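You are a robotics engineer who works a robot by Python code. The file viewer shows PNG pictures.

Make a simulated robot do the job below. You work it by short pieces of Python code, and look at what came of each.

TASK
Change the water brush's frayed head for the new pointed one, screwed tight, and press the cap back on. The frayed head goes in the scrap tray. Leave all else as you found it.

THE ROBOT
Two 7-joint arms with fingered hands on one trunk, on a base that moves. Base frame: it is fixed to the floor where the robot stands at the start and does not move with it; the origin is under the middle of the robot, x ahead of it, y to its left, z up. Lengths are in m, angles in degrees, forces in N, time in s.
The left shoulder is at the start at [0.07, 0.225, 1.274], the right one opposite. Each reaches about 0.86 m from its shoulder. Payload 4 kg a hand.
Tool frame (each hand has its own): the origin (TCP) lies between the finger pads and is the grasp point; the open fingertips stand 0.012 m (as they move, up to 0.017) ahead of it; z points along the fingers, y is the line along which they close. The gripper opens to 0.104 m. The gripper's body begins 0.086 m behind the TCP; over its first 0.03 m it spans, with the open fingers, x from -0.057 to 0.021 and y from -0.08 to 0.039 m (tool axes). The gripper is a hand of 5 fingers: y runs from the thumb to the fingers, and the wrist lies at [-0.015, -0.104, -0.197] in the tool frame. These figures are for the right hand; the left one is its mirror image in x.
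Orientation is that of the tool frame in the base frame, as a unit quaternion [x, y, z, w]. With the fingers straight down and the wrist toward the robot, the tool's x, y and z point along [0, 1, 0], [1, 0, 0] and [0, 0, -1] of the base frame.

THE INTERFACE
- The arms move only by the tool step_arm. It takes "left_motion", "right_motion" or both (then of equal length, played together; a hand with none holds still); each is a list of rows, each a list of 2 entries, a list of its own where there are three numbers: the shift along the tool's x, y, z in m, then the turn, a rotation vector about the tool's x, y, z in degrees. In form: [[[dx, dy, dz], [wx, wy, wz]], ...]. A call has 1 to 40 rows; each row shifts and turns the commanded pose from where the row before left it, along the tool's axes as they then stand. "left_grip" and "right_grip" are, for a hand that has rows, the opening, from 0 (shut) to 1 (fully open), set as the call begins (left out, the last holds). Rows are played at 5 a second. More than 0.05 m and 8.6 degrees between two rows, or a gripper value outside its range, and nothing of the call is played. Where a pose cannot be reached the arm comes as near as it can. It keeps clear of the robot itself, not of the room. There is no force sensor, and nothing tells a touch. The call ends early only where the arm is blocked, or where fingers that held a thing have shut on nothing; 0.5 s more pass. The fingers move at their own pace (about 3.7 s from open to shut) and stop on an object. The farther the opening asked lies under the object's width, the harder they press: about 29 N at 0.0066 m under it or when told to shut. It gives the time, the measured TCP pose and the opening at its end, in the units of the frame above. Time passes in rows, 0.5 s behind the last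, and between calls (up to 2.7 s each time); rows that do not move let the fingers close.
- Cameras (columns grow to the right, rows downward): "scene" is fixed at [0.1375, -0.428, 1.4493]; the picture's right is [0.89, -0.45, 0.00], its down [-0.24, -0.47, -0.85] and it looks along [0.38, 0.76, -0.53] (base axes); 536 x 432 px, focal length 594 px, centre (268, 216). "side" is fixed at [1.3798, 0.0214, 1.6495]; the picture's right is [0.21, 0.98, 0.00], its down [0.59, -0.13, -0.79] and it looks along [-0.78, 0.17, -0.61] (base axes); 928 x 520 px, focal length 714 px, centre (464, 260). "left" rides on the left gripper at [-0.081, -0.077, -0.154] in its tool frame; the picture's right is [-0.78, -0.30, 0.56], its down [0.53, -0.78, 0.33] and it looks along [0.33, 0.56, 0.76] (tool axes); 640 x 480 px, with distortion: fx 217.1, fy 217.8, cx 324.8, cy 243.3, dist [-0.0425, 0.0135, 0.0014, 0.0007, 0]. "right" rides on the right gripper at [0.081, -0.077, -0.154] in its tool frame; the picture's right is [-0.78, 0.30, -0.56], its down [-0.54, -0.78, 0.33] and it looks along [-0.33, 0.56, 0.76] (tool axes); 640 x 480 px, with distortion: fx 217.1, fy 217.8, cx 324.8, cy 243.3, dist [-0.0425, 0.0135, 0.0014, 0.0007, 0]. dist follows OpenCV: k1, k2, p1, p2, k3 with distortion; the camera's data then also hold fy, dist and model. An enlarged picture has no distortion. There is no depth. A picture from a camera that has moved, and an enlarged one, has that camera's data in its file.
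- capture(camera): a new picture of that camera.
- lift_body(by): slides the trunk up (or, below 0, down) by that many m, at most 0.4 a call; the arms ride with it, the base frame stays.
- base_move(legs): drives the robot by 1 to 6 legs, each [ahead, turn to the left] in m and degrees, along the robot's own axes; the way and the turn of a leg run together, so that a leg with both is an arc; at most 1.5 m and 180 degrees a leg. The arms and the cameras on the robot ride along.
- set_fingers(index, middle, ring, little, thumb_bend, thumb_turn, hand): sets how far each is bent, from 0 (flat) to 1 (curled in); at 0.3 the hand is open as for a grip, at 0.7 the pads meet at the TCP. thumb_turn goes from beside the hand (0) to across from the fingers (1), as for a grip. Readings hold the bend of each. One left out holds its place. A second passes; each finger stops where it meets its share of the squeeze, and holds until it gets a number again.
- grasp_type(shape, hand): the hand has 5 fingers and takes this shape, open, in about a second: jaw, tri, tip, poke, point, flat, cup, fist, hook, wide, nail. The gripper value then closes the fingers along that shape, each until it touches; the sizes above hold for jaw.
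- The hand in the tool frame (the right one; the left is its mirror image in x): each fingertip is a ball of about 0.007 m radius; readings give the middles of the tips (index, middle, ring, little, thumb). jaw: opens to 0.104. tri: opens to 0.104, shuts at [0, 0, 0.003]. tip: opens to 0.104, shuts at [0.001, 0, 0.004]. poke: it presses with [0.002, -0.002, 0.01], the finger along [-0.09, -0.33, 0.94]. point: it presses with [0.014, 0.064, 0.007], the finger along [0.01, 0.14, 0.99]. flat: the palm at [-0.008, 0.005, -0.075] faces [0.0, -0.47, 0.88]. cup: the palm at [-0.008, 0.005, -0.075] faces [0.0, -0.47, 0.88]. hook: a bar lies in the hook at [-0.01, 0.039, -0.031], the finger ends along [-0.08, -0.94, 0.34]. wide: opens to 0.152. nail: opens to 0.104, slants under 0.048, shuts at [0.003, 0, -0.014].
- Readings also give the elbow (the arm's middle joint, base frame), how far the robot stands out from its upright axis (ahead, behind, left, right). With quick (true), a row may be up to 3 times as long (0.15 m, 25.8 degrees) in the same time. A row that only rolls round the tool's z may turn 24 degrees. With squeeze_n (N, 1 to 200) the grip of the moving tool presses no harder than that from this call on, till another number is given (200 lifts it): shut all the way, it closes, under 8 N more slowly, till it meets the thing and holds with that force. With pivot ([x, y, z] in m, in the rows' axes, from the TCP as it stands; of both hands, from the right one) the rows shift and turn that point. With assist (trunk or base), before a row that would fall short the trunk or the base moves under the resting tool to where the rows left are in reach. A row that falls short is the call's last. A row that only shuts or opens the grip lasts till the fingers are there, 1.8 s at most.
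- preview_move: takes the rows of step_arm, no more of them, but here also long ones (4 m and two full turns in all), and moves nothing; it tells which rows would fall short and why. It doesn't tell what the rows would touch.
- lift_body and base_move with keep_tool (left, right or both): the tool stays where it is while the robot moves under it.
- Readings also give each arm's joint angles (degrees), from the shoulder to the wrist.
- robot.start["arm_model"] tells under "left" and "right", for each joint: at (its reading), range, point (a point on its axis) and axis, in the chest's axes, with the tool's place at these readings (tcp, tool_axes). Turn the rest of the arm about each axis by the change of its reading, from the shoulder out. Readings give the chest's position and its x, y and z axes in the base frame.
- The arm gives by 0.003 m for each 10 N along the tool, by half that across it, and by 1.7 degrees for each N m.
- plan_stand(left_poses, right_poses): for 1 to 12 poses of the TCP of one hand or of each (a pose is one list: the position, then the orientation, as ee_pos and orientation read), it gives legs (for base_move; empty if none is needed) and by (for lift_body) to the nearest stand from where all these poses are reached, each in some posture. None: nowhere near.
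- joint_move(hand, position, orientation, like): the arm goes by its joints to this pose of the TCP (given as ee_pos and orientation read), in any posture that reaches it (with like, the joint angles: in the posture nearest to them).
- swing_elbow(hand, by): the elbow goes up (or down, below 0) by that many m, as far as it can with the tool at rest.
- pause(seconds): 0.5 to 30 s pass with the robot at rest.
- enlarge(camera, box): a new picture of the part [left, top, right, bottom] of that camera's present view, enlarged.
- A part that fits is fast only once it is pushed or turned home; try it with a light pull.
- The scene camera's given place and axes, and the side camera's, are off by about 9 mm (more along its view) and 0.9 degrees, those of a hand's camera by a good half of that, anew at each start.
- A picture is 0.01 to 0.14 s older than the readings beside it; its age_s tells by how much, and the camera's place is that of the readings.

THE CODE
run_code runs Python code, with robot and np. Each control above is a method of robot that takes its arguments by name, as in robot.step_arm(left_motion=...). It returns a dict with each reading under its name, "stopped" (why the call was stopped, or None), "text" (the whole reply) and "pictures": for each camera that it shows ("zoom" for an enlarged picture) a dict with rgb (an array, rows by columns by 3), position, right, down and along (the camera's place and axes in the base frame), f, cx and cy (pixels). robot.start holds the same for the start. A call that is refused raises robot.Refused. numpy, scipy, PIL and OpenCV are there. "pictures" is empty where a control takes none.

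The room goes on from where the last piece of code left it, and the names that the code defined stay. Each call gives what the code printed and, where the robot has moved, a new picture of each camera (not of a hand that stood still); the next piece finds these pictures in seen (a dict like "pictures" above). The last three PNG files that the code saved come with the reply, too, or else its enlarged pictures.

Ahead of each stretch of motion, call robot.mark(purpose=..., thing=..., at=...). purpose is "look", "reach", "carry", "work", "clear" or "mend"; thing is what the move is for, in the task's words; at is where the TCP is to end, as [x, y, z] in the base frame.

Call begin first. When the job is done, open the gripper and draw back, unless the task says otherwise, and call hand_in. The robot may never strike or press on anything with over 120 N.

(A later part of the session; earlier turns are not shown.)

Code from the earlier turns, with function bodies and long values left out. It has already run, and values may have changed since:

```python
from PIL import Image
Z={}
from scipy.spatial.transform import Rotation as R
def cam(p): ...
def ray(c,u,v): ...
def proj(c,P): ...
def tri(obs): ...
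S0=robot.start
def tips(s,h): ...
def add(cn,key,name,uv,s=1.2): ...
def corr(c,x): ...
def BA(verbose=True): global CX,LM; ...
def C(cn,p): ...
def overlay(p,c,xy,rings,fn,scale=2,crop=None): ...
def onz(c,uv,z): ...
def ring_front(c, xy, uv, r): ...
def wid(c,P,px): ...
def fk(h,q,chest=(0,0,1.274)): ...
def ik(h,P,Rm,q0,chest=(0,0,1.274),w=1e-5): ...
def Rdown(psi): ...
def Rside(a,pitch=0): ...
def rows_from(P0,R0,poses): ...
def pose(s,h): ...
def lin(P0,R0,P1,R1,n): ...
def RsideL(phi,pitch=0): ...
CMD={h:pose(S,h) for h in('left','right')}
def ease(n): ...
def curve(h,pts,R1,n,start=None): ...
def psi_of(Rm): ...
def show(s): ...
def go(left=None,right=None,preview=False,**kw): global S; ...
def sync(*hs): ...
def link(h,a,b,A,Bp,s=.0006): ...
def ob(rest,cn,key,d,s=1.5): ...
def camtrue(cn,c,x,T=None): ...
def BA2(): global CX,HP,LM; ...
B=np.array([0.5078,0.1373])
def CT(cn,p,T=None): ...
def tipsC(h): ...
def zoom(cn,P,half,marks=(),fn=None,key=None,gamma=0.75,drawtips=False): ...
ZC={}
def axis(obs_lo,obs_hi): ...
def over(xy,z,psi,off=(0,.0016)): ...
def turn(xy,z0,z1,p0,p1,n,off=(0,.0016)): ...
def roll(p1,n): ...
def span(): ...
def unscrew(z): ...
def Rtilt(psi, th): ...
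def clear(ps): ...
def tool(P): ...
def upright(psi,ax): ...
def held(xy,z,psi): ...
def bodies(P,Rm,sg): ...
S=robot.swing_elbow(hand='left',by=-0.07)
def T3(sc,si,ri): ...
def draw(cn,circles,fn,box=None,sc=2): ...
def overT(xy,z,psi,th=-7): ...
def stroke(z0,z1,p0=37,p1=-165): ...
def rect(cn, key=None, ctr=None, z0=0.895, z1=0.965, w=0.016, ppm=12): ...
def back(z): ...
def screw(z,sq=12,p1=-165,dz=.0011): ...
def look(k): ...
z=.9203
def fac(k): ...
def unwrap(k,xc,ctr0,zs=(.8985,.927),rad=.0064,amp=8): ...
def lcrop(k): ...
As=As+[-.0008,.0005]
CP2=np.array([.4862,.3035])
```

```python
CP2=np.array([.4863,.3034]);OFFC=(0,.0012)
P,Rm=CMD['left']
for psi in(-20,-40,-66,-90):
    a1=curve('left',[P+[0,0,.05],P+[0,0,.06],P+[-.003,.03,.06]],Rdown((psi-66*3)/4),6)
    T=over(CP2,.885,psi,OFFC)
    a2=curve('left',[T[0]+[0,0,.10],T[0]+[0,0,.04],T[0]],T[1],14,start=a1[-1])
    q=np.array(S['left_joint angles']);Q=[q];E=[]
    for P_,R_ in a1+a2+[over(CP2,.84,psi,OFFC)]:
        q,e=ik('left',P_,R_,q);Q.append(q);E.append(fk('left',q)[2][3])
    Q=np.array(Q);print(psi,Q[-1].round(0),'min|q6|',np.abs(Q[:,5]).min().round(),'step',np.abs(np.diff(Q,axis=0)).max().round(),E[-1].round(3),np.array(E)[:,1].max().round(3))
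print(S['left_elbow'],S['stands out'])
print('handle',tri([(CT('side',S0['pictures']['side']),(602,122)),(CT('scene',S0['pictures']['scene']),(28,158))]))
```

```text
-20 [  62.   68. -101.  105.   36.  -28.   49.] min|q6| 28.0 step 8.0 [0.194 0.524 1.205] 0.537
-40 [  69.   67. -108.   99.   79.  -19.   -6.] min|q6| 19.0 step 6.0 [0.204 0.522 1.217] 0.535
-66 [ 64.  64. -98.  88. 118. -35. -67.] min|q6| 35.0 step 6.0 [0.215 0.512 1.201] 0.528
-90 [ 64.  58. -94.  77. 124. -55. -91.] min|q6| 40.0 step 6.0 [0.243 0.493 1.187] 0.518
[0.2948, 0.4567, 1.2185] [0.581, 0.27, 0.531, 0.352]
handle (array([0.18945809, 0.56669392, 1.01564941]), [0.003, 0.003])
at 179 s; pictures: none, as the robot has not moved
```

```python
psi=-78
robot.mark(purpose='reach',thing='cap',at=over(CP2,.842,psi,OFFC)[0].tolist())
go(curve('left',[P+[0,0,.05],P+[0,0,.06],P+[-.003,.03,.06]],Rdown(-74),6))
S=robot.grasp_type(shape='tri',hand='left')
T=over(CP2,.888,psi,OFFC)
go(curve('left',[T[0]+[0,0,.10],T[0]+[0,0,.03],T[0]],T[1],15),left_grip=0.31)
for cn in('scene','side','left'): zoom(cn,np.r_[CP2,.865],.045,marks=[(np.r_[CP2,.801],.0092),(np.r_[CP2,.8608],.0092)],gamma=.8,drawtips=True)
```

```text
t 180.5 stopped None chest [-0.0001, 0.0, 1.2737]
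left [0.5027 0.1632 0.9831] err mm [-0.2 -2.5 -1.6] rot err [-0.2 -0.   0.2] psi -73.8 open 0.033 q [82.8, 55.0, -97.2, 102.9, 103.7, -45.6, -35.2]
   tips [[0.0, 0.0243, 0.0038], [0.0094, -0.0043, -0.0471], [0.0, -0.0249, 0.0039]] [0.56, 0.93, 0.95, 0.96, 0.57, 1.0]
right [0.5072 0.1329 0.8767] err mm [ 0.5 -1.7 -1.3] rot err [-0.1  0.4  0.1] psi 15.1 open 0.009 q [53.7, 11.5, -112.3, 56.8, -121.8, -42.0, -81.2]
   tips [[0.0105, 0.0117, 0.0039], [-0.0082, 0.0119, 0.0022], [-0.0002, -0.0108, 0.0025]] [0.66, 0.66, 1.0, 1.0, 0.67, 1.0]
t 184.8 stopped None chest [0.0003, -0.0011, 1.2741]
left [0.486  0.3031 0.8864] err mm [-0.1 -1.5 -1.6] rot err [-0.4  0.3 -0.1] psi -78.1 open 0.0312 q [69.3, 64.3, -96.0, 87.9, 121.3, -48.1, -74.8]
   tips [[-0.0087, 0.0228, 0.0039], [0.0091, 0.0226, 0.0042], [0.0003, -0.024, 0.0032]] [0.57, 0.57, 0.95, 0.96, 0.58, 1.0]
right [0.5074 0.1329 0.877 ] err mm [ 0.7 -1.7 -1. ] rot err [-0.1  0.2  0.2] psi 15.2 open 0.0098 q [53.8, 11.6, -112.2, 56.9, -121.8, -42.0, -81.3]
   tips [[0.0084, 0.0123, 0.0041], [-0.0082, 0.0119, 0.0022], [-0.0016, -0.0105, 0.0029]] [0.66, 0.66, 1.0, 1.0, 0.67, 1.0]
at 185 s; pictures: scene, left, side, z_scene.png, z_side.png, z_left.png
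```

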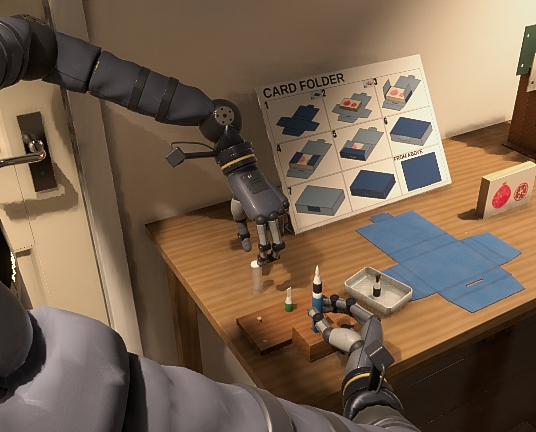

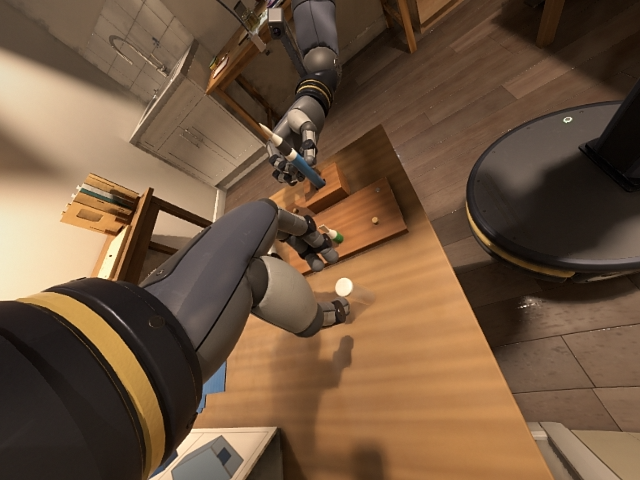

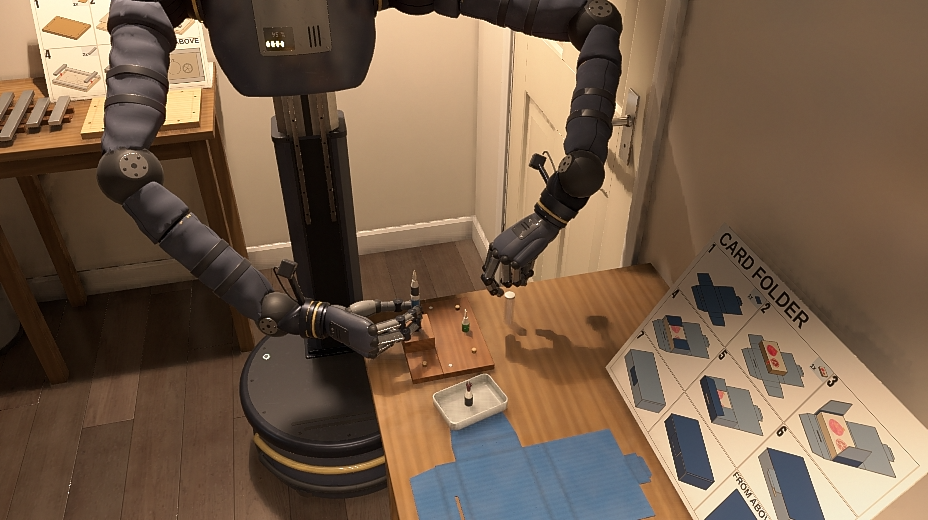

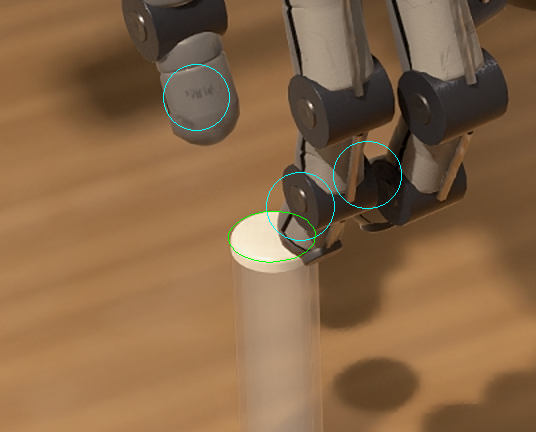

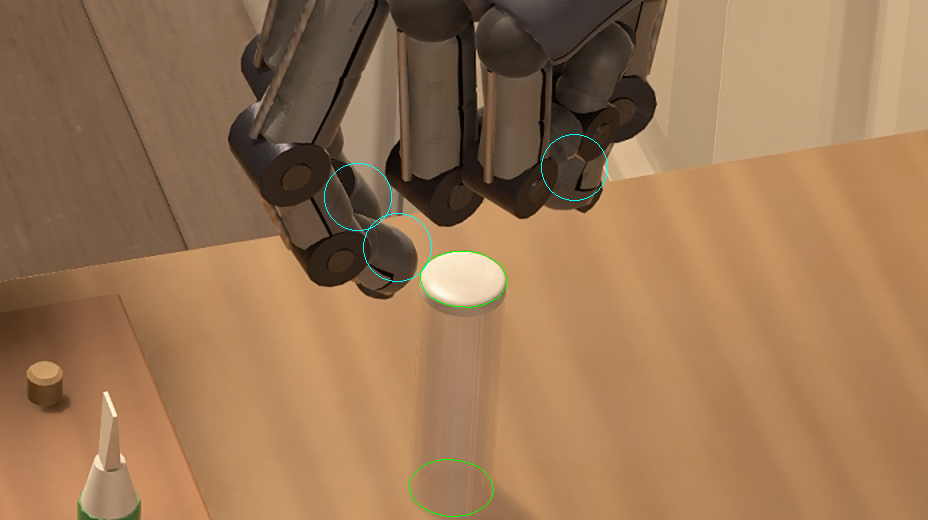

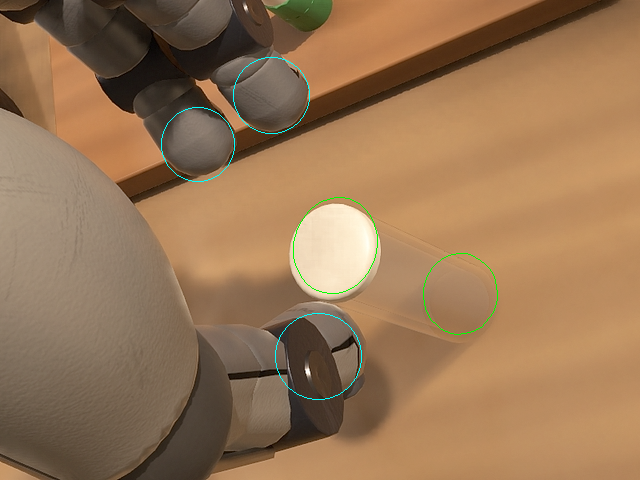

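```python
CMD['left']=(CMD['left'][0]+[.0001,-.0022,-.0018],CMD['left'][1])
robot.mark(purpose='reach',thing='cap',at=over(CP2,.840,psi,OFFC)[0].tolist())
go([over(CP2,z_,psi,OFFC) for z_ in(.880,.870,.859,.849,.843,.840)],left_grip=0.26)
for cn in('scene','side','left'): zoom(cn,np.r_[CP2,.84],.045,marks=[(np.r_[CP2,.801],.0092),(np.r_[CP2,.8608],.0092)],gamma=.8,drawtips=True)
```

```text
t 186.2 stopped None chest [0.0002, -0.001, 1.2741]
left [0.487  0.3053 0.8389] err mm [ 0.9  0.7 -1.1] rot err [-0.3  0.3 -0.1] psi -78.1 open 0.0281 q [63.2, 61.0, -94.7, 82.1, 123.1, -45.5, -80.5]
   tips [[-0.0082, 0.0211, 0.0035], [0.0088, 0.0205, 0.0037], [-0.0001, -0.021, 0.0028]] [0.6, 0.59, 0.95, 0.96, 0.59, 1.0]
right [0.5073 0.1329 0.877 ] err mm [ 0.6 -1.7 -1. ] rot err [-0.1  0.2  0.2] psi 15.2 open 0.0098 q [53.8, 11.6, -112.2, 56.9, -121.8, -42.0, -81.3]
   tips [[0.0084, 0.0123, 0.0041], [-0.0082, 0.0119, 0.0022], [-0.0016, -0.0105, 0.0029]] [0.66, 0.66, 1.0, 1.0, 0.67, 1.0]
at 186 s; pictures: scene, left, side, z_scene.png, z_side.png, z_left.png
```

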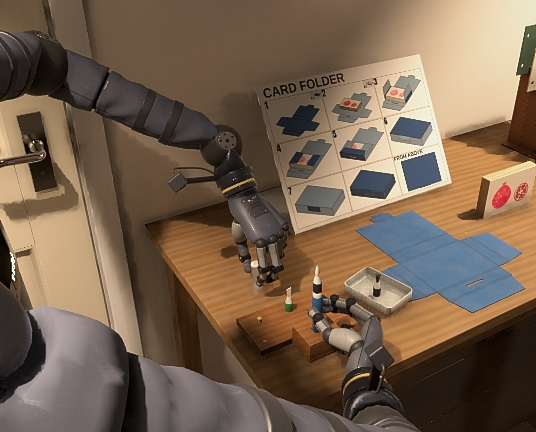

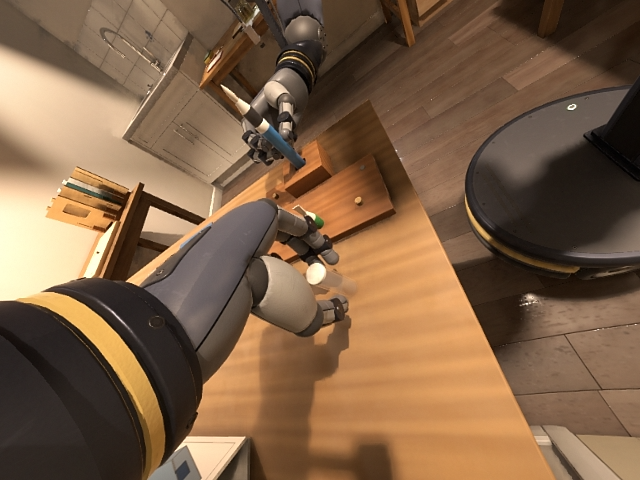

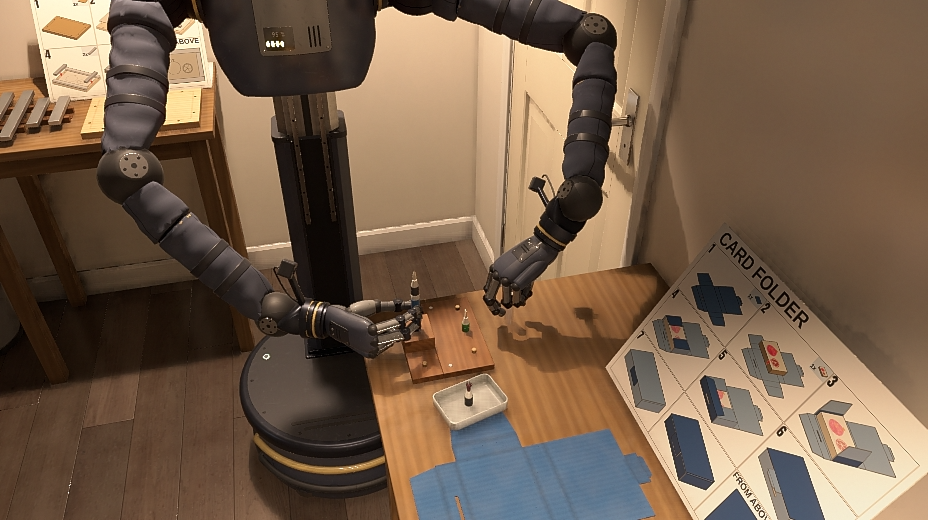

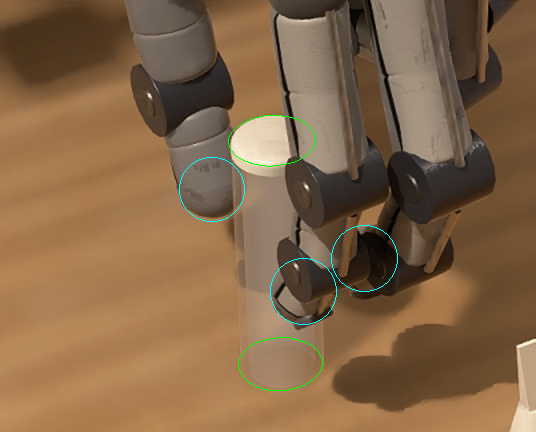

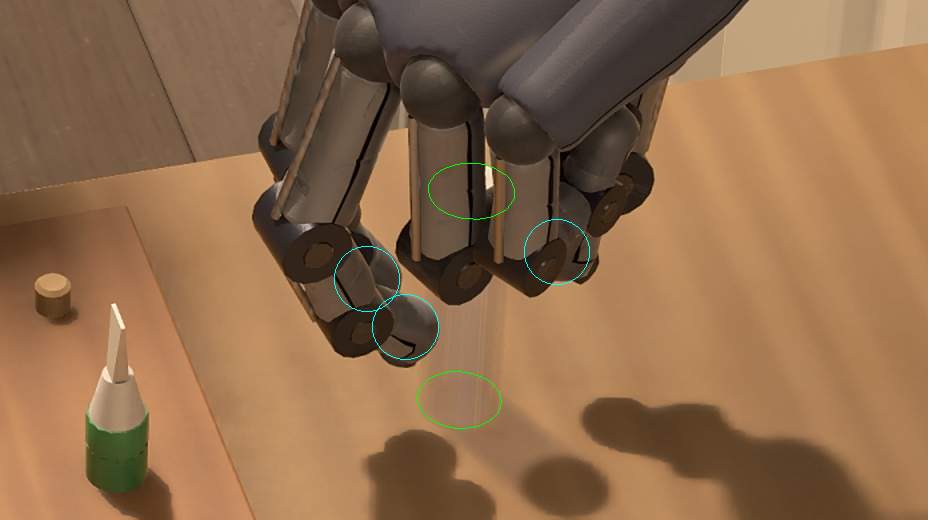

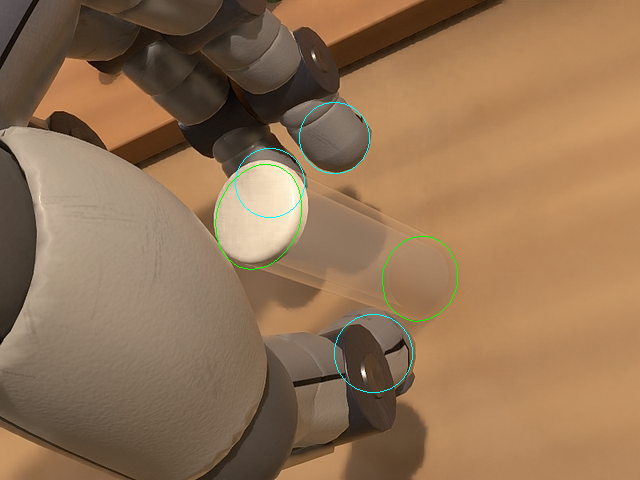

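```python
go([over(CP2+[-.0003,-.0002],.840,psi,OFFC)]*3,left_grip=0,squeeze_n=12)
assert S['left_opening']>.007
P=CMD['left'][0];R2=CMD['left'][1]
up=[(P+[0,0,d],R2) for d in(.005,.016)]
T=over([.5050,.1380],1.004,-22,OFFC)
ps=up+curve('left',[P+[0,0,.15],T[0]+[0,.05,.025],T[0]+[0,0,.015],T[0]],T[1],18,start=up[-1])
robot.mark(purpose='carry',thing='cap',at=T[0].tolist())
go(ps)
for cn in('scene','side','right'): zoom(cn,np.r_[B,.965],.072,gamma=.8)
```

```text
t 188.3 stopped None chest [0.0002, -0.0011, 1.2741]
left [0.487  0.3055 0.8391] err mm [ 1.2  1.1 -0.9] rot err [-0.3  0.3 -0.1] psi -78.1 open 0.012 q [63.2, 61.0, -94.7, 82.2, 123.1, -45.5, -80.5]
   tips [[-0.009, 0.0109, 0.0041], [0.0083, 0.0094, 0.0032], [0.0003, -0.0126, 0.0026]] [0.67, 0.68, 1.0, 1.0, 0.65, 1.0]
right [0.5073 0.1329 0.877 ] err mm [ 0.6 -1.7 -1. ] rot err [-0.1  0.2  0.2] psi 15.2 open 0.0098 q [53.8, 11.6, -112.2, 56.9, -121.8, -42.0, -81.3]
   tips [[0.0084, 0.0123, 0.0041], [-0.0082, 0.0119, 0.0022], [-0.0016, -0.0105, 0.0029]] [0.66, 0.66, 1.0, 1.0, 0.67, 1.0]
t 192.8 stopped None chest [0.0003, -0.0012, 1.2743]
left [0.5041 0.1405 1.0025] err mm [ 0.2  2.1 -1.5] rot err [ 0.  0. -0.] psi -22.0 open 0.0106 q [84.9, 52.1, -98.4, 120.8, 49.2, -58.3, 59.2]
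   tips [[-0.0076, 0.0112, 0.0042], [0.0083, 0.0094, 0.0032], [0.0005, -0.0133, 0.0021]] [0.67, 0.68, 1.0, 1.0, 0.65, 1.0]
right [0.5073 0.1327 0.8769] err mm [ 0.6 -1.9 -1.1] rot err [-0.1  0.2  0.2] psi 15.2 open 0.0091 q [53.8, 11.5, -112.2, 56.9, -121.8, -42.0, -81.2]
   tips [[0.009, 0.0126, 0.0049], [-0.0086, 0.0121, 0.0034], [-0.0007, -0.0108, 0.0036]] [0.67, 0.67, 1.0, 1.0, 0.67, 1.0]
at 193 s; pictures: scene, left, side, z_scene.png, z_side.png, z_right.png
```

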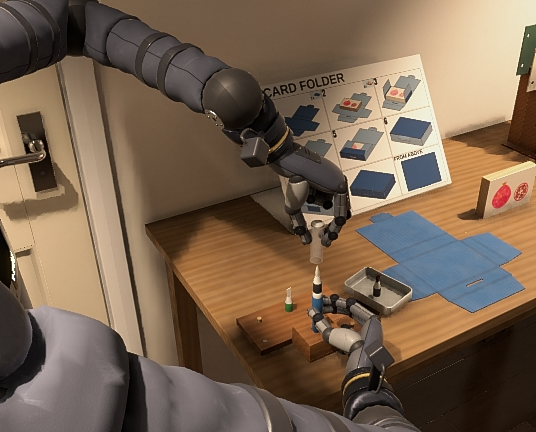

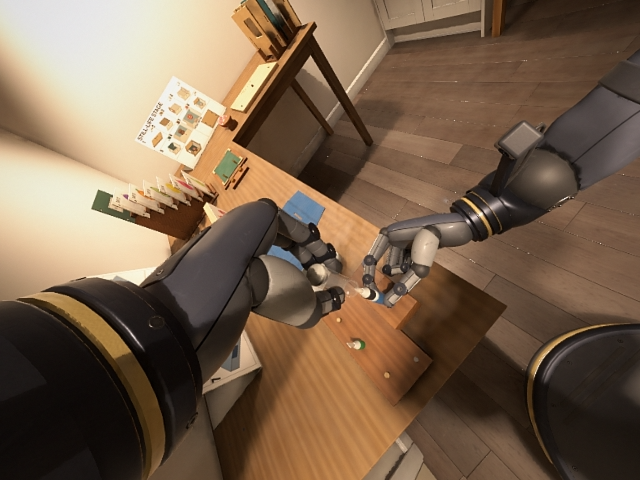

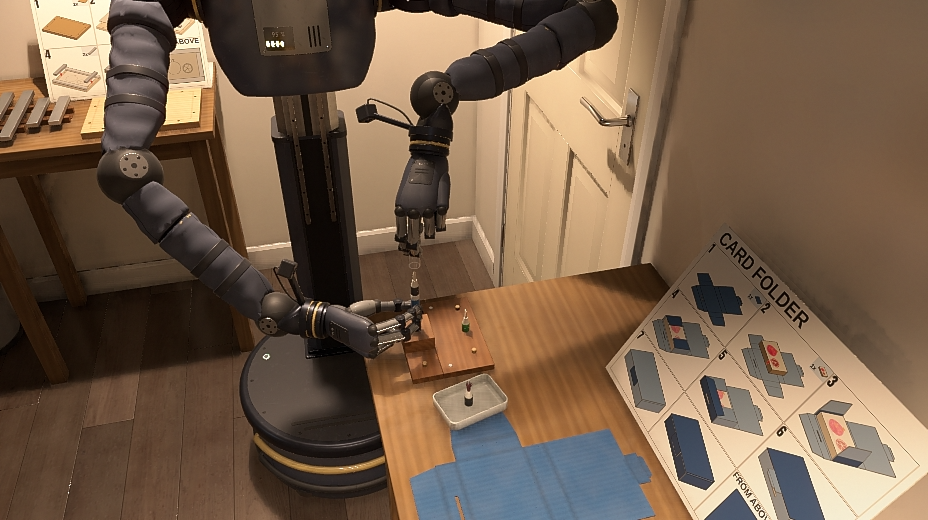

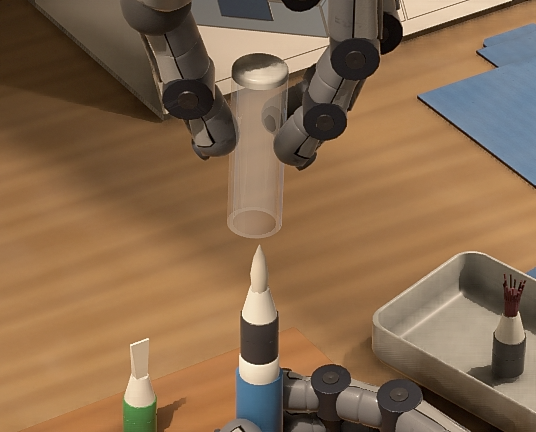

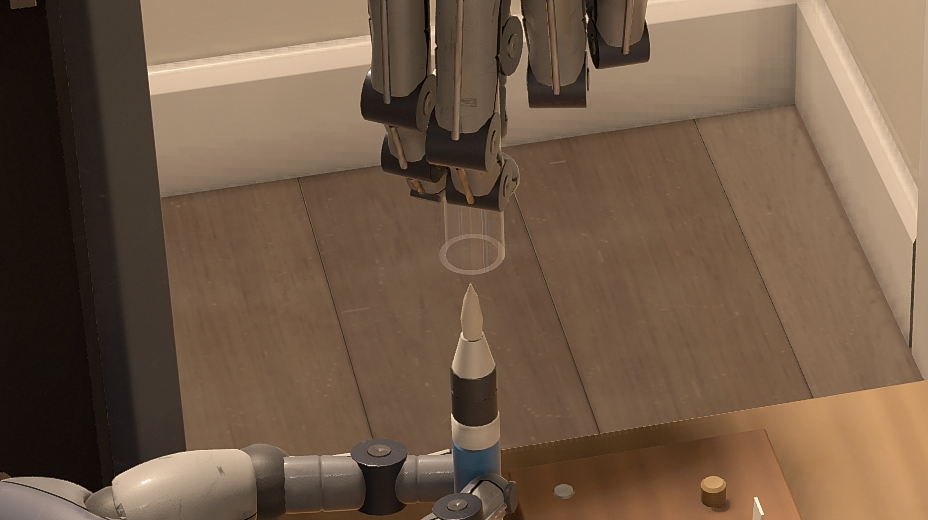

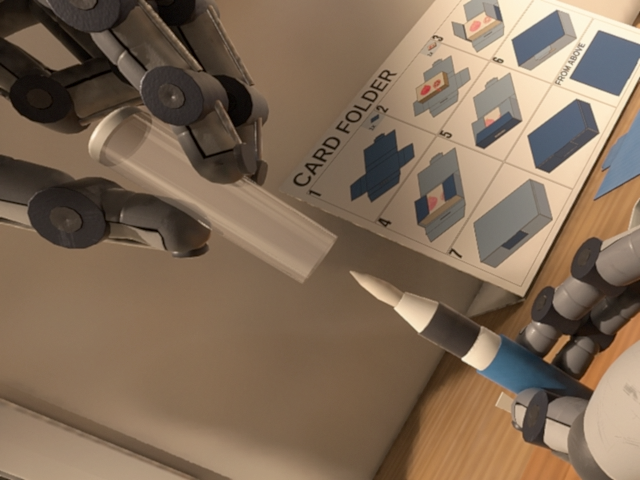

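```python
cb=T3((255,221),(472,254.5),(319.5,260));ct=T3((260,67),None,(117,134));bt=T3((260,244),(471,283),(349,271));bn=T3((259,371),(476.5,437),(489,353))
K={k:ZC[k] for k in('scene','side','right')}
zoom('scene',np.r_[B,.945],.045,gamma=.7);zoom('side',np.r_[B,.94],.045,gamma=.6);zoom('left',np.r_[B,.985],.04,gamma=.7)
```

```text
[0.5031 0.1397 0.9643] [0.0004, 0.0006, 0.0008]
[0.5036 0.1402 1.0245] [0.0004, 0.0004]
[0.5046 0.1387 0.9553] [0.0004, 0.0004, 0.0007]
[0.5059 0.1384 0.9009] [0.0001, 0.0011, 0.0012]
at 193 s; pictures: z_scene.png, z_side.png, z_left.png
```

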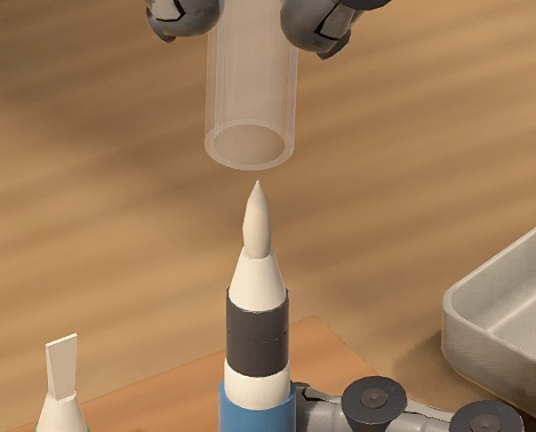

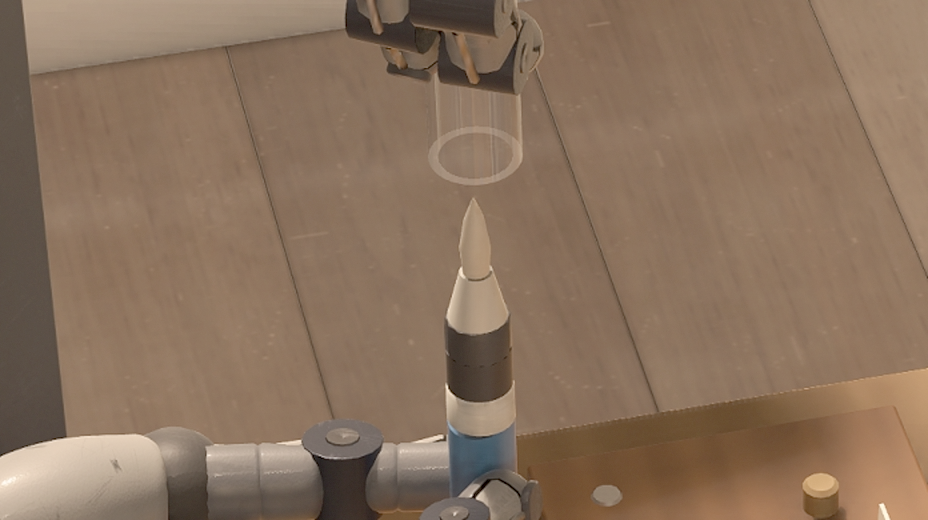

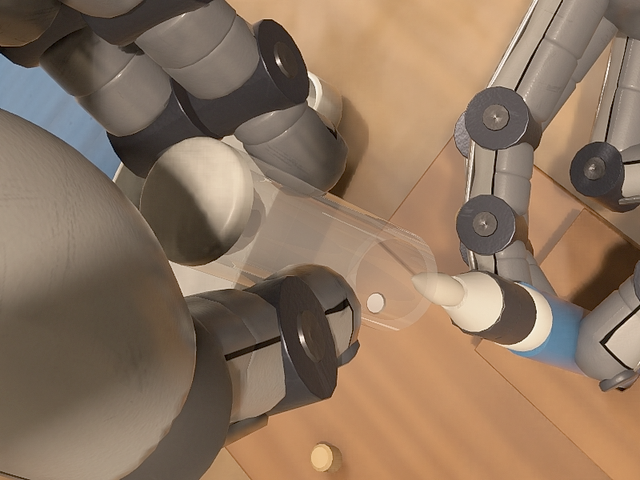

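```python
cb=T3((249.5,144.5),(475.5,156),None);bt=T3((258,179),(473.5,197),None);bk=T3((257.5,294),(477.5,317),None);bn=T3((257,391),(481,416),None)
lb=onz(ZC['left'],(393,279),cb[2]);lt=onz(ZC['left'],(197,201),cb[2]+.0598);print(lb,lt)
cd=(lt-lb)/np.linalg.norm(lt-lb);bd=(bt-bn)/np.linalg.norm(bt-bn);print('cap tilt (left cam)',np.degrees(cd[:2]),'brush tilt',np.degrees(bd[:2]))
cd=0.5*(cd+np.array([.0005,.0005,.0602])/.0602);cd/=np.linalg.norm(cd)
CB=tool(cb);w=np.cross(cd,bd);RC=R.from_rotvec(w).as_matrix()@CMD['left'][1];print('turn',np.degrees(w))
def capat(z_,dxy=(0,0)):
    X=bn+bd*(z_-bn[2])/bd[2]+np.r_[dxy,0];return X-RC@CB,RC
assert np.degrees(np.linalg.norm(w))<4
robot.mark(purpose='carry',thing='cap',at=capat(.9005)[0].tolist())
go([capat(z_) for z_ in(.961,.956,.949,.941,.934,.929)])
zoom('scene',np.r_[B,.945],.045,gamma=.7);zoom('side',np.r_[B,.93],.045,gamma=.6);zoom('right',np.r_[B,.94],.045,gamma=.7)
```

```text
[0.5034 0.1397 0.9638] [0.0, 0.0]
[0.5051 0.1388 0.9551] [0.0, 0.0]
[0.5056 0.1384 0.9255] [0.0002, 0.0002]
[0.5059 0.1381 0.8999] [0.0001, 0.0001]
[0.5040134  0.13772526 0.96381124] [0.5048846  0.1377254  1.02361124]
cap tilt (left cam) [8.34634834e-01 1.28852581e-04] brush tilt [-0.88120365  0.69399706]
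turn [-0.45599258 -1.5362558   0.01159705]
t 194.3 stopped None chest [0.0003, -0.0011, 1.2743]
left [0.5046 0.1392 0.9695] err mm [-0.3  1.7  0.3] rot err [-0.3 -0.1 -0. ] psi -22.0 open 0.0106 q [79.7, 51.7, -99.2, 119.6, 41.5, -55.3, 62.0]
   tips [[-0.0076, 0.0112, 0.0042], [0.0083, 0.0094, 0.0032], [0.0005, -0.0133, 0.0021]] [0.67, 0.68, 1.0, 1.0, 0.65, 1.0]
right [0.5074 0.1328 0.8768] err mm [ 0.7 -1.8 -1.2] rot err [-0.1  0.2  0.2] psi 15.2 open 0.0091 q [53.8, 11.5, -112.2, 56.9, -121.8, -42.0, -81.2]
   tips [[0.009, 0.0126, 0.0049], [-0.0086, 0.0121, 0.0034], [-0.0007, -0.0108, 0.0036]] [0.67, 0.67, 1.0, 1.0, 0.67, 1.0]
at 194 s; pictures: scene, left, side, z_scene.png, z_side.png, z_right.png
```

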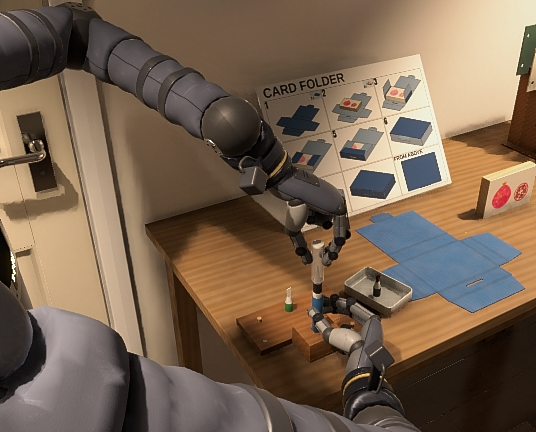

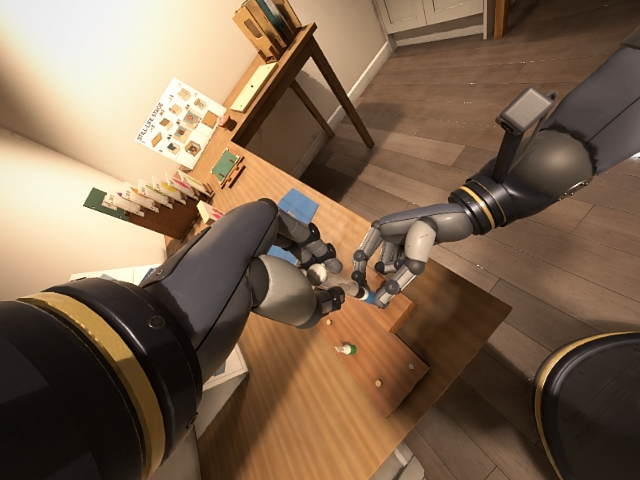

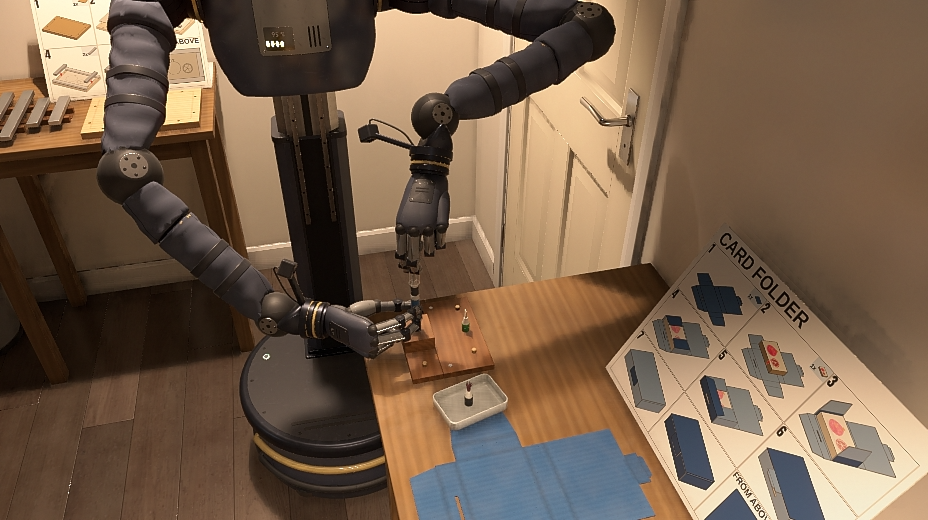

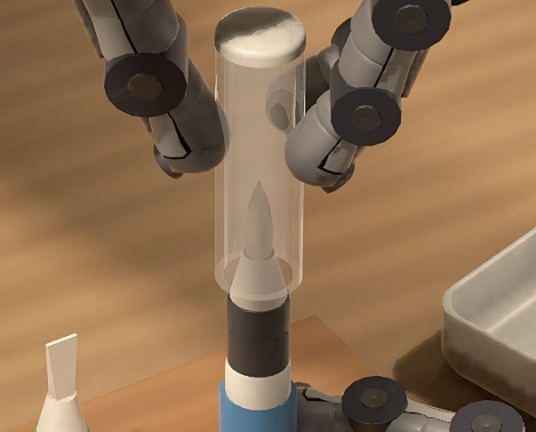

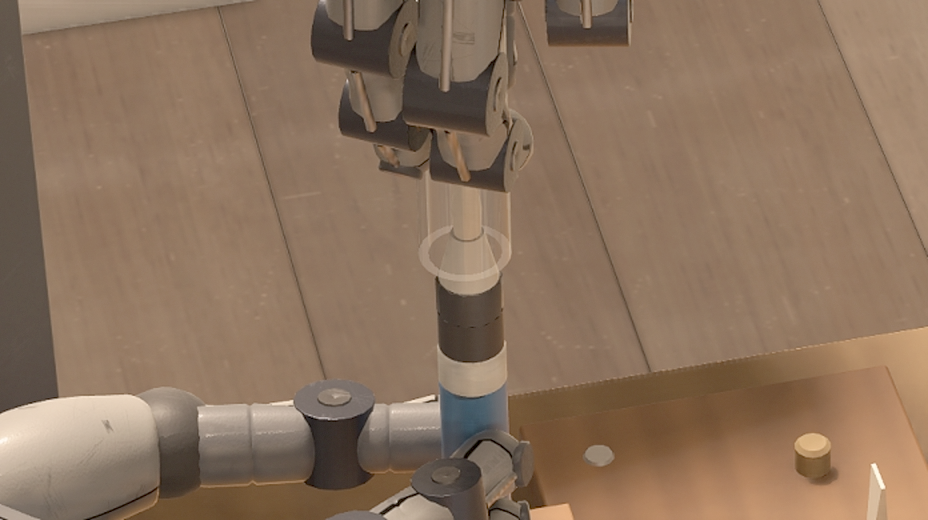

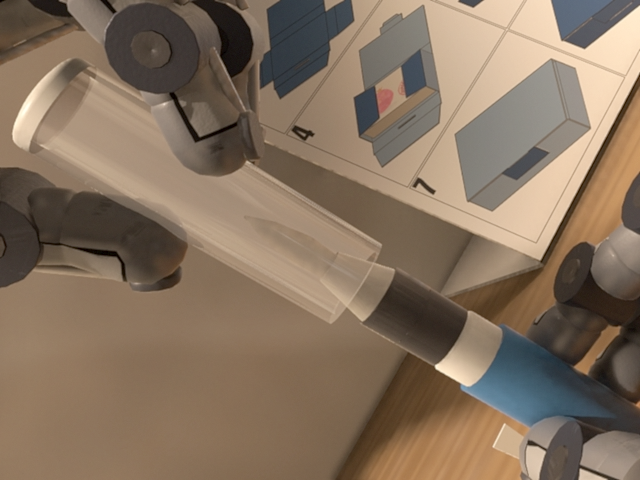

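```python
cb2=T3((259,276),(465,253),None);print(cb2-(bn+bd*(cb2[2]-bn[2])))
D=(.0002,.0006)
robot.mark(purpose='work',thing='cap',at=capat(.9005,D)[0].tolist())
go([capat(z_,D) for z_ in(.9265,.923,.919,.915,.9115,.9085,.906,.904)],left_grip=0,squeeze_n=16)
zoom('scene',np.r_[B,.93],.045,gamma=.7);zoom('side',np.r_[B,.92],.045,gamma=.6);zoom('right',np.r_[B,.93],.04,gamma=.7)
```

```text
[0.5052 0.1376 0.9311] [0.0001, 0.0001]
[-2.67716516e-04 -8.18756400e-04  5.98112000e-06]
t 196.4 stopped None chest [-0.0001, -0.0012, 1.2744]
left [0.5062 0.139  0.9435] err mm [ 0.7  1.2 -0.7] rot err [-0.3 -0.1 -0. ] psi -22.0 open 0.0102 q [77.6, 50.8, -101.3, 117.4, 37.7, -52.8, 63.9]
   tips [[-0.0088, 0.0121, 0.0045], [0.0104, 0.0093, 0.0024], [-0.0008, -0.0114, 0.0018]] [0.66, 0.7, 1.0, 1.0, 0.65, 1.0]
right [0.507  0.1328 0.8768] err mm [ 0.3 -1.8 -1.2] rot err [-0.1  0.2  0.2] psi 15.2 open 0.0091 q [53.7, 11.5, -112.3, 56.8, -121.8, -41.9, -81.2]
   tips [[0.0103, 0.0121, 0.0039], [-0.0086, 0.0121, 0.0034], [-0.0007, -0.0108, 0.0036]] [0.66, 0.66, 1.0, 1.0, 0.67, 1.0]
at 196 s; pictures: scene, left, side, z_scene.png, z_side.png, z_right.png
```

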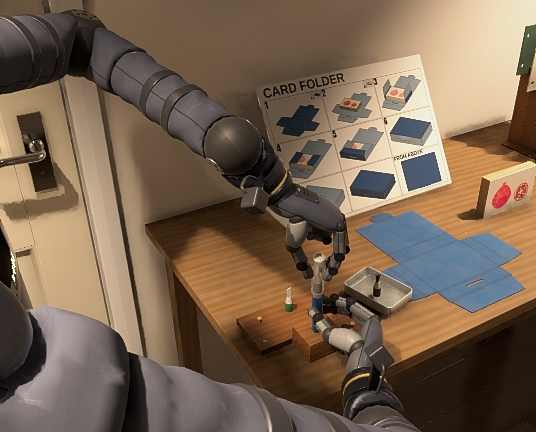

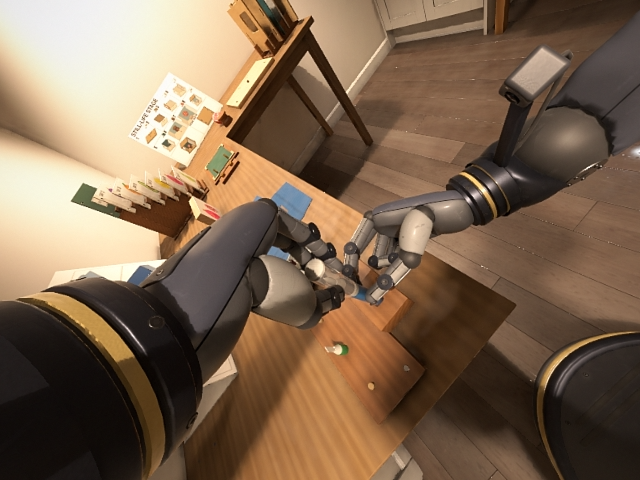

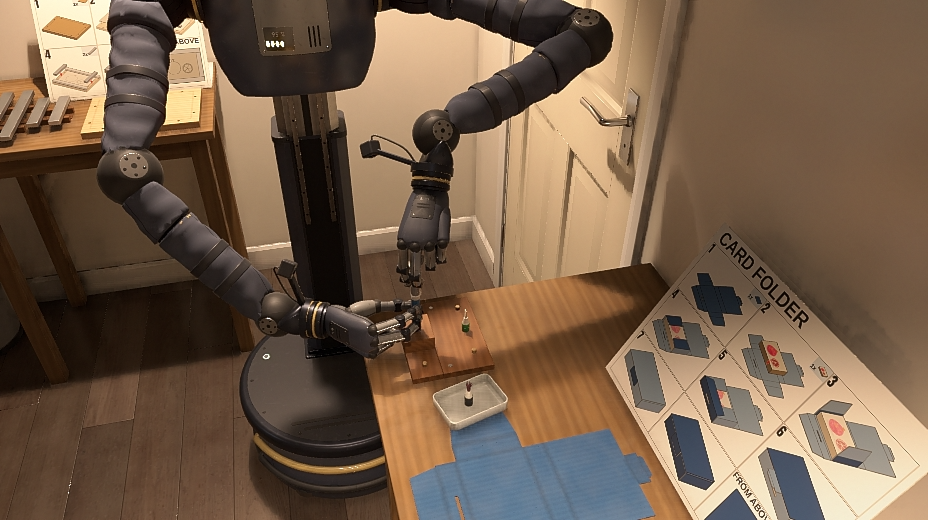

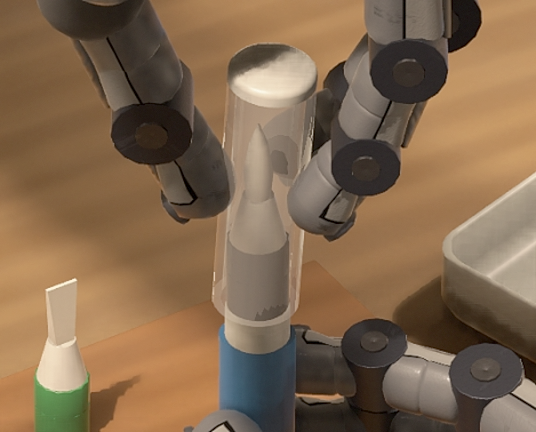

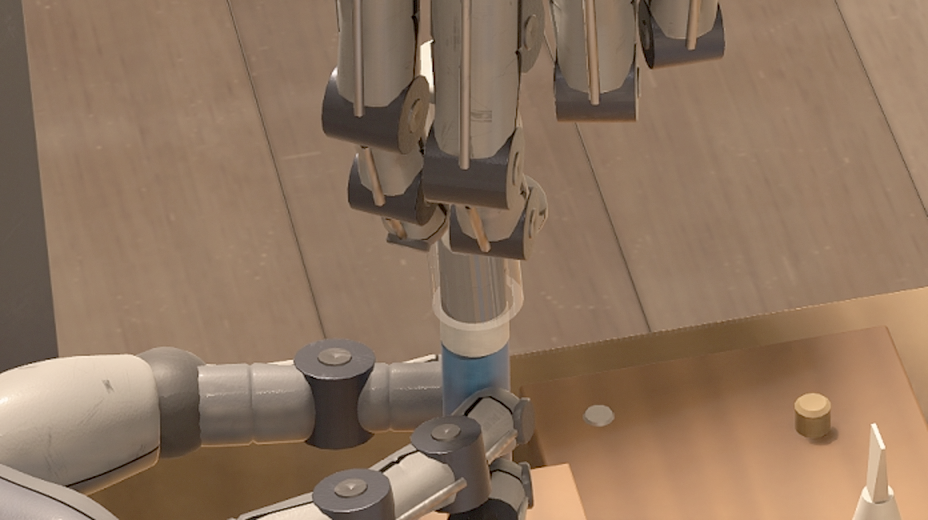

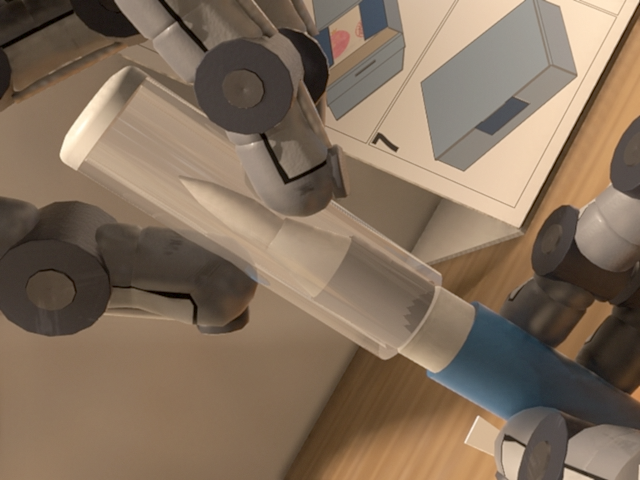

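```python
CMD['right']=(CMD['right'][0]+[.0003,-.0014,-.0009],CMD['right'][1]);PR=CMD['right'][0]
zoom('right',np.r_[B,.935],.04,gamma=.7,key='r2',fn='r2.png');zoom('left',np.r_[B,.935],.04,gamma=.7)
ZC['right']=CT('right',Z['right'])
cb=T3((256,301),(478,302),(416,317));ct=T3((273,70),None,(103,118));bt=T3((260,123),None,(180,178));bn2=T3((257,334),(476,337),(452,340))
print('cap tilt',np.degrees((ct-cb)[:2]/np.linalg.norm(ct-cb)),np.linalg.norm(ct-cb),'brush',np.degrees((bt-bn2)[:2]/np.linalg.norm(bt-bn2)))
Image.fromarray(np.hstack([rect(k,k,ctr=(.5059,.1383),z0=.893,z1=.975,w=.016,ppm=11) for k in('r2','scene','side')])).save('gap.png')
```

```text
[0.506  0.1393 0.9084] [0.0001, 0.0002, 0.0002]
[0.5069 0.1373 0.9688] [0.0005, 0.0005]
[0.5056 0.1396 0.9544] [0.0005, 0.0005]
[0.5061 0.1387 0.9001] [0.0001, 0.0004, 0.0005]
cap tilt [ 0.8360394  -1.89469024] 0.060377036053710045 brush [-0.48342487  1.03081536]
at 196 s; pictures: r2.png, z_left.png, gap.png
```

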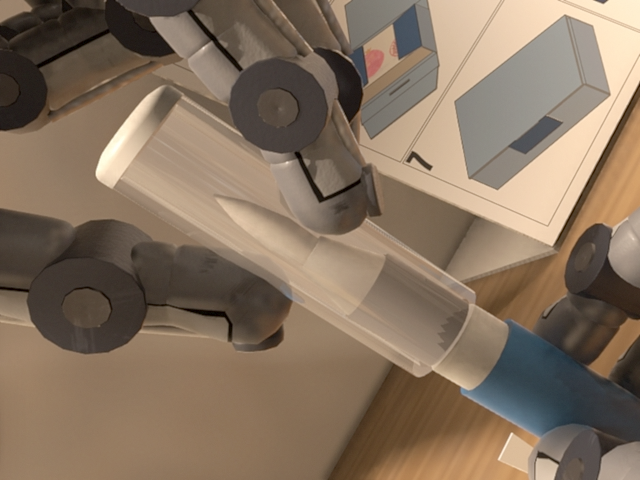

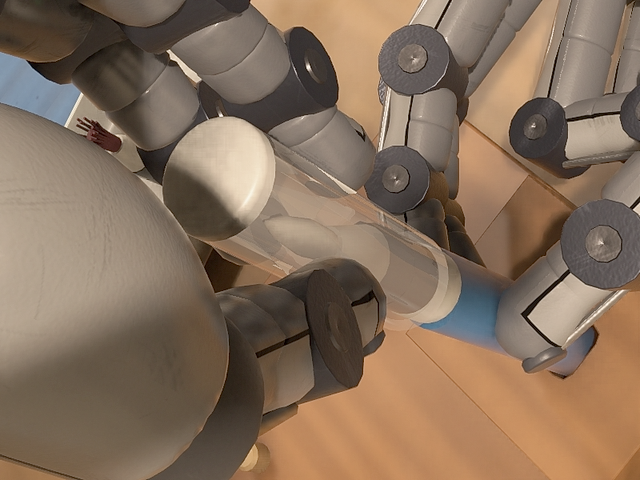

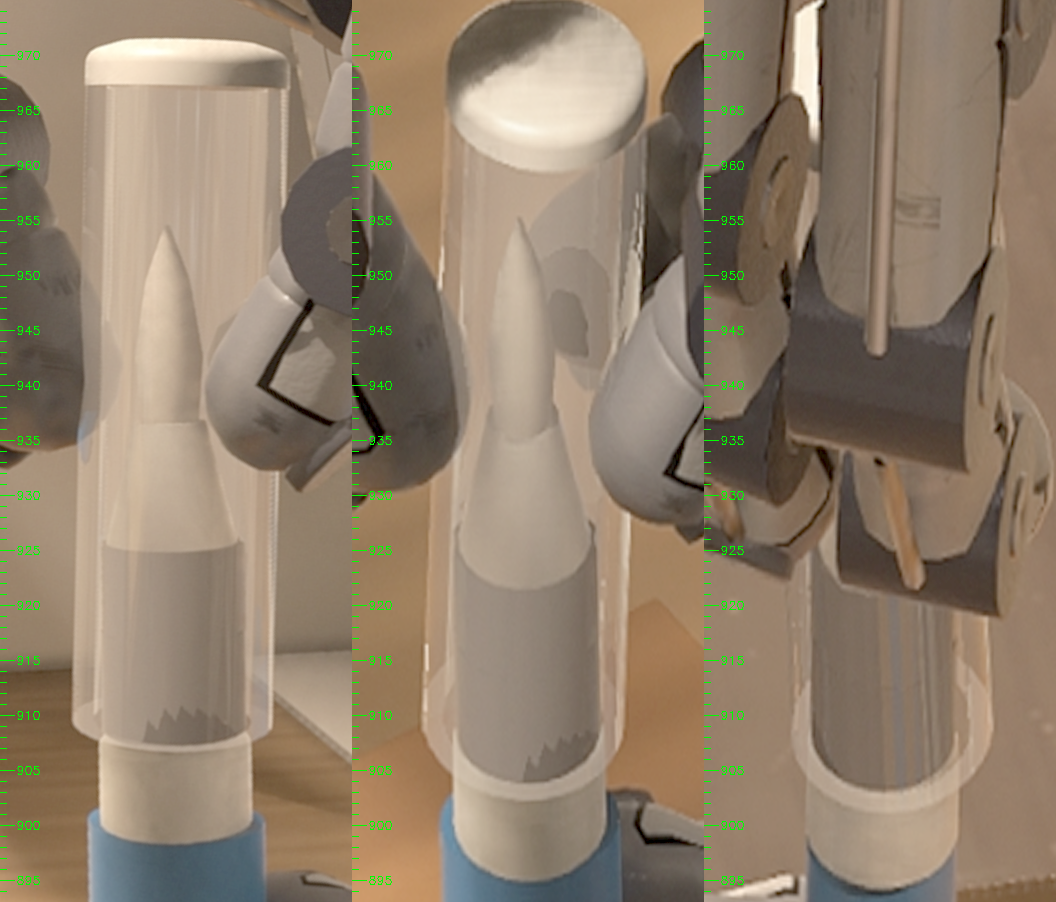

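```python
cd=(ct-cb)/np.linalg.norm(ct-cb);bd=(bt-bn2)/np.linalg.norm(bt-bn2);bn=bn2
CB=tool(cb);w=np.cross(cd,bd);RC=R.from_rotvec(w).as_matrix()@CMD['left'][1];print('turn',np.degrees(w))
T=capat(.9108,(.0001,-.0003))
robot.mark(purpose='work',thing='cap',at=T[0].tolist())
go(lin(*CMD['left'],*T,3))
def lookcap():
    zoom('scene',np.r_[B,.935],.045,gamma=.7);zoom('side',np.r_[B,.925],.045,gamma=.6);zoom('right',np.r_[B,.935],.04,gamma=.7);zoom('left',np.r_[B,.935],.04,gamma=.7)
    Image.fromarray(np.hstack([rect(k,k,ctr=(.5059,.1383),z0=.893,z1=.975,w=.016,ppm=11) for k in('right','scene','side')])).save('gap.png')
lookcap()
```

```text
turn [-2.92445791e+00 -1.31898330e+00 -9.44888487e-04]
t 197.4 stopped None chest [0.0003, -0.0011, 1.2746]
left [0.5043 0.1406 0.9456] err mm [-0.4  1.8 -1. ] rot err [-0.3  0.1 -0. ] psi -21.9 open 0.0103 q [76.2, 52.9, -100.5, 118.4, 35.4, -49.7, 65.2]
   tips [[-0.0088, 0.0121, 0.0045], [0.0104, 0.0093, 0.0024], [-0.0008, -0.0114, 0.0018]] [0.66, 0.7, 1.0, 1.0, 0.65, 1.0]
right [0.5073 0.1328 0.8767] err mm [ 0.3 -0.4 -0.4] rot err [-0.1  0.4  0.1] psi 15.1 open 0.0091 q [53.7, 11.5, -112.3, 56.8, -121.8, -42.0, -81.2]
   tips [[0.0103, 0.0121, 0.0039], [-0.0086, 0.0121, 0.0034], [-0.0007, -0.0108, 0.0036]] [0.66, 0.67, 1.0, 1.0, 0.67, 1.0]
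at 197 s; pictures: scene, side, z_right.png, z_left.png, gap.png
```

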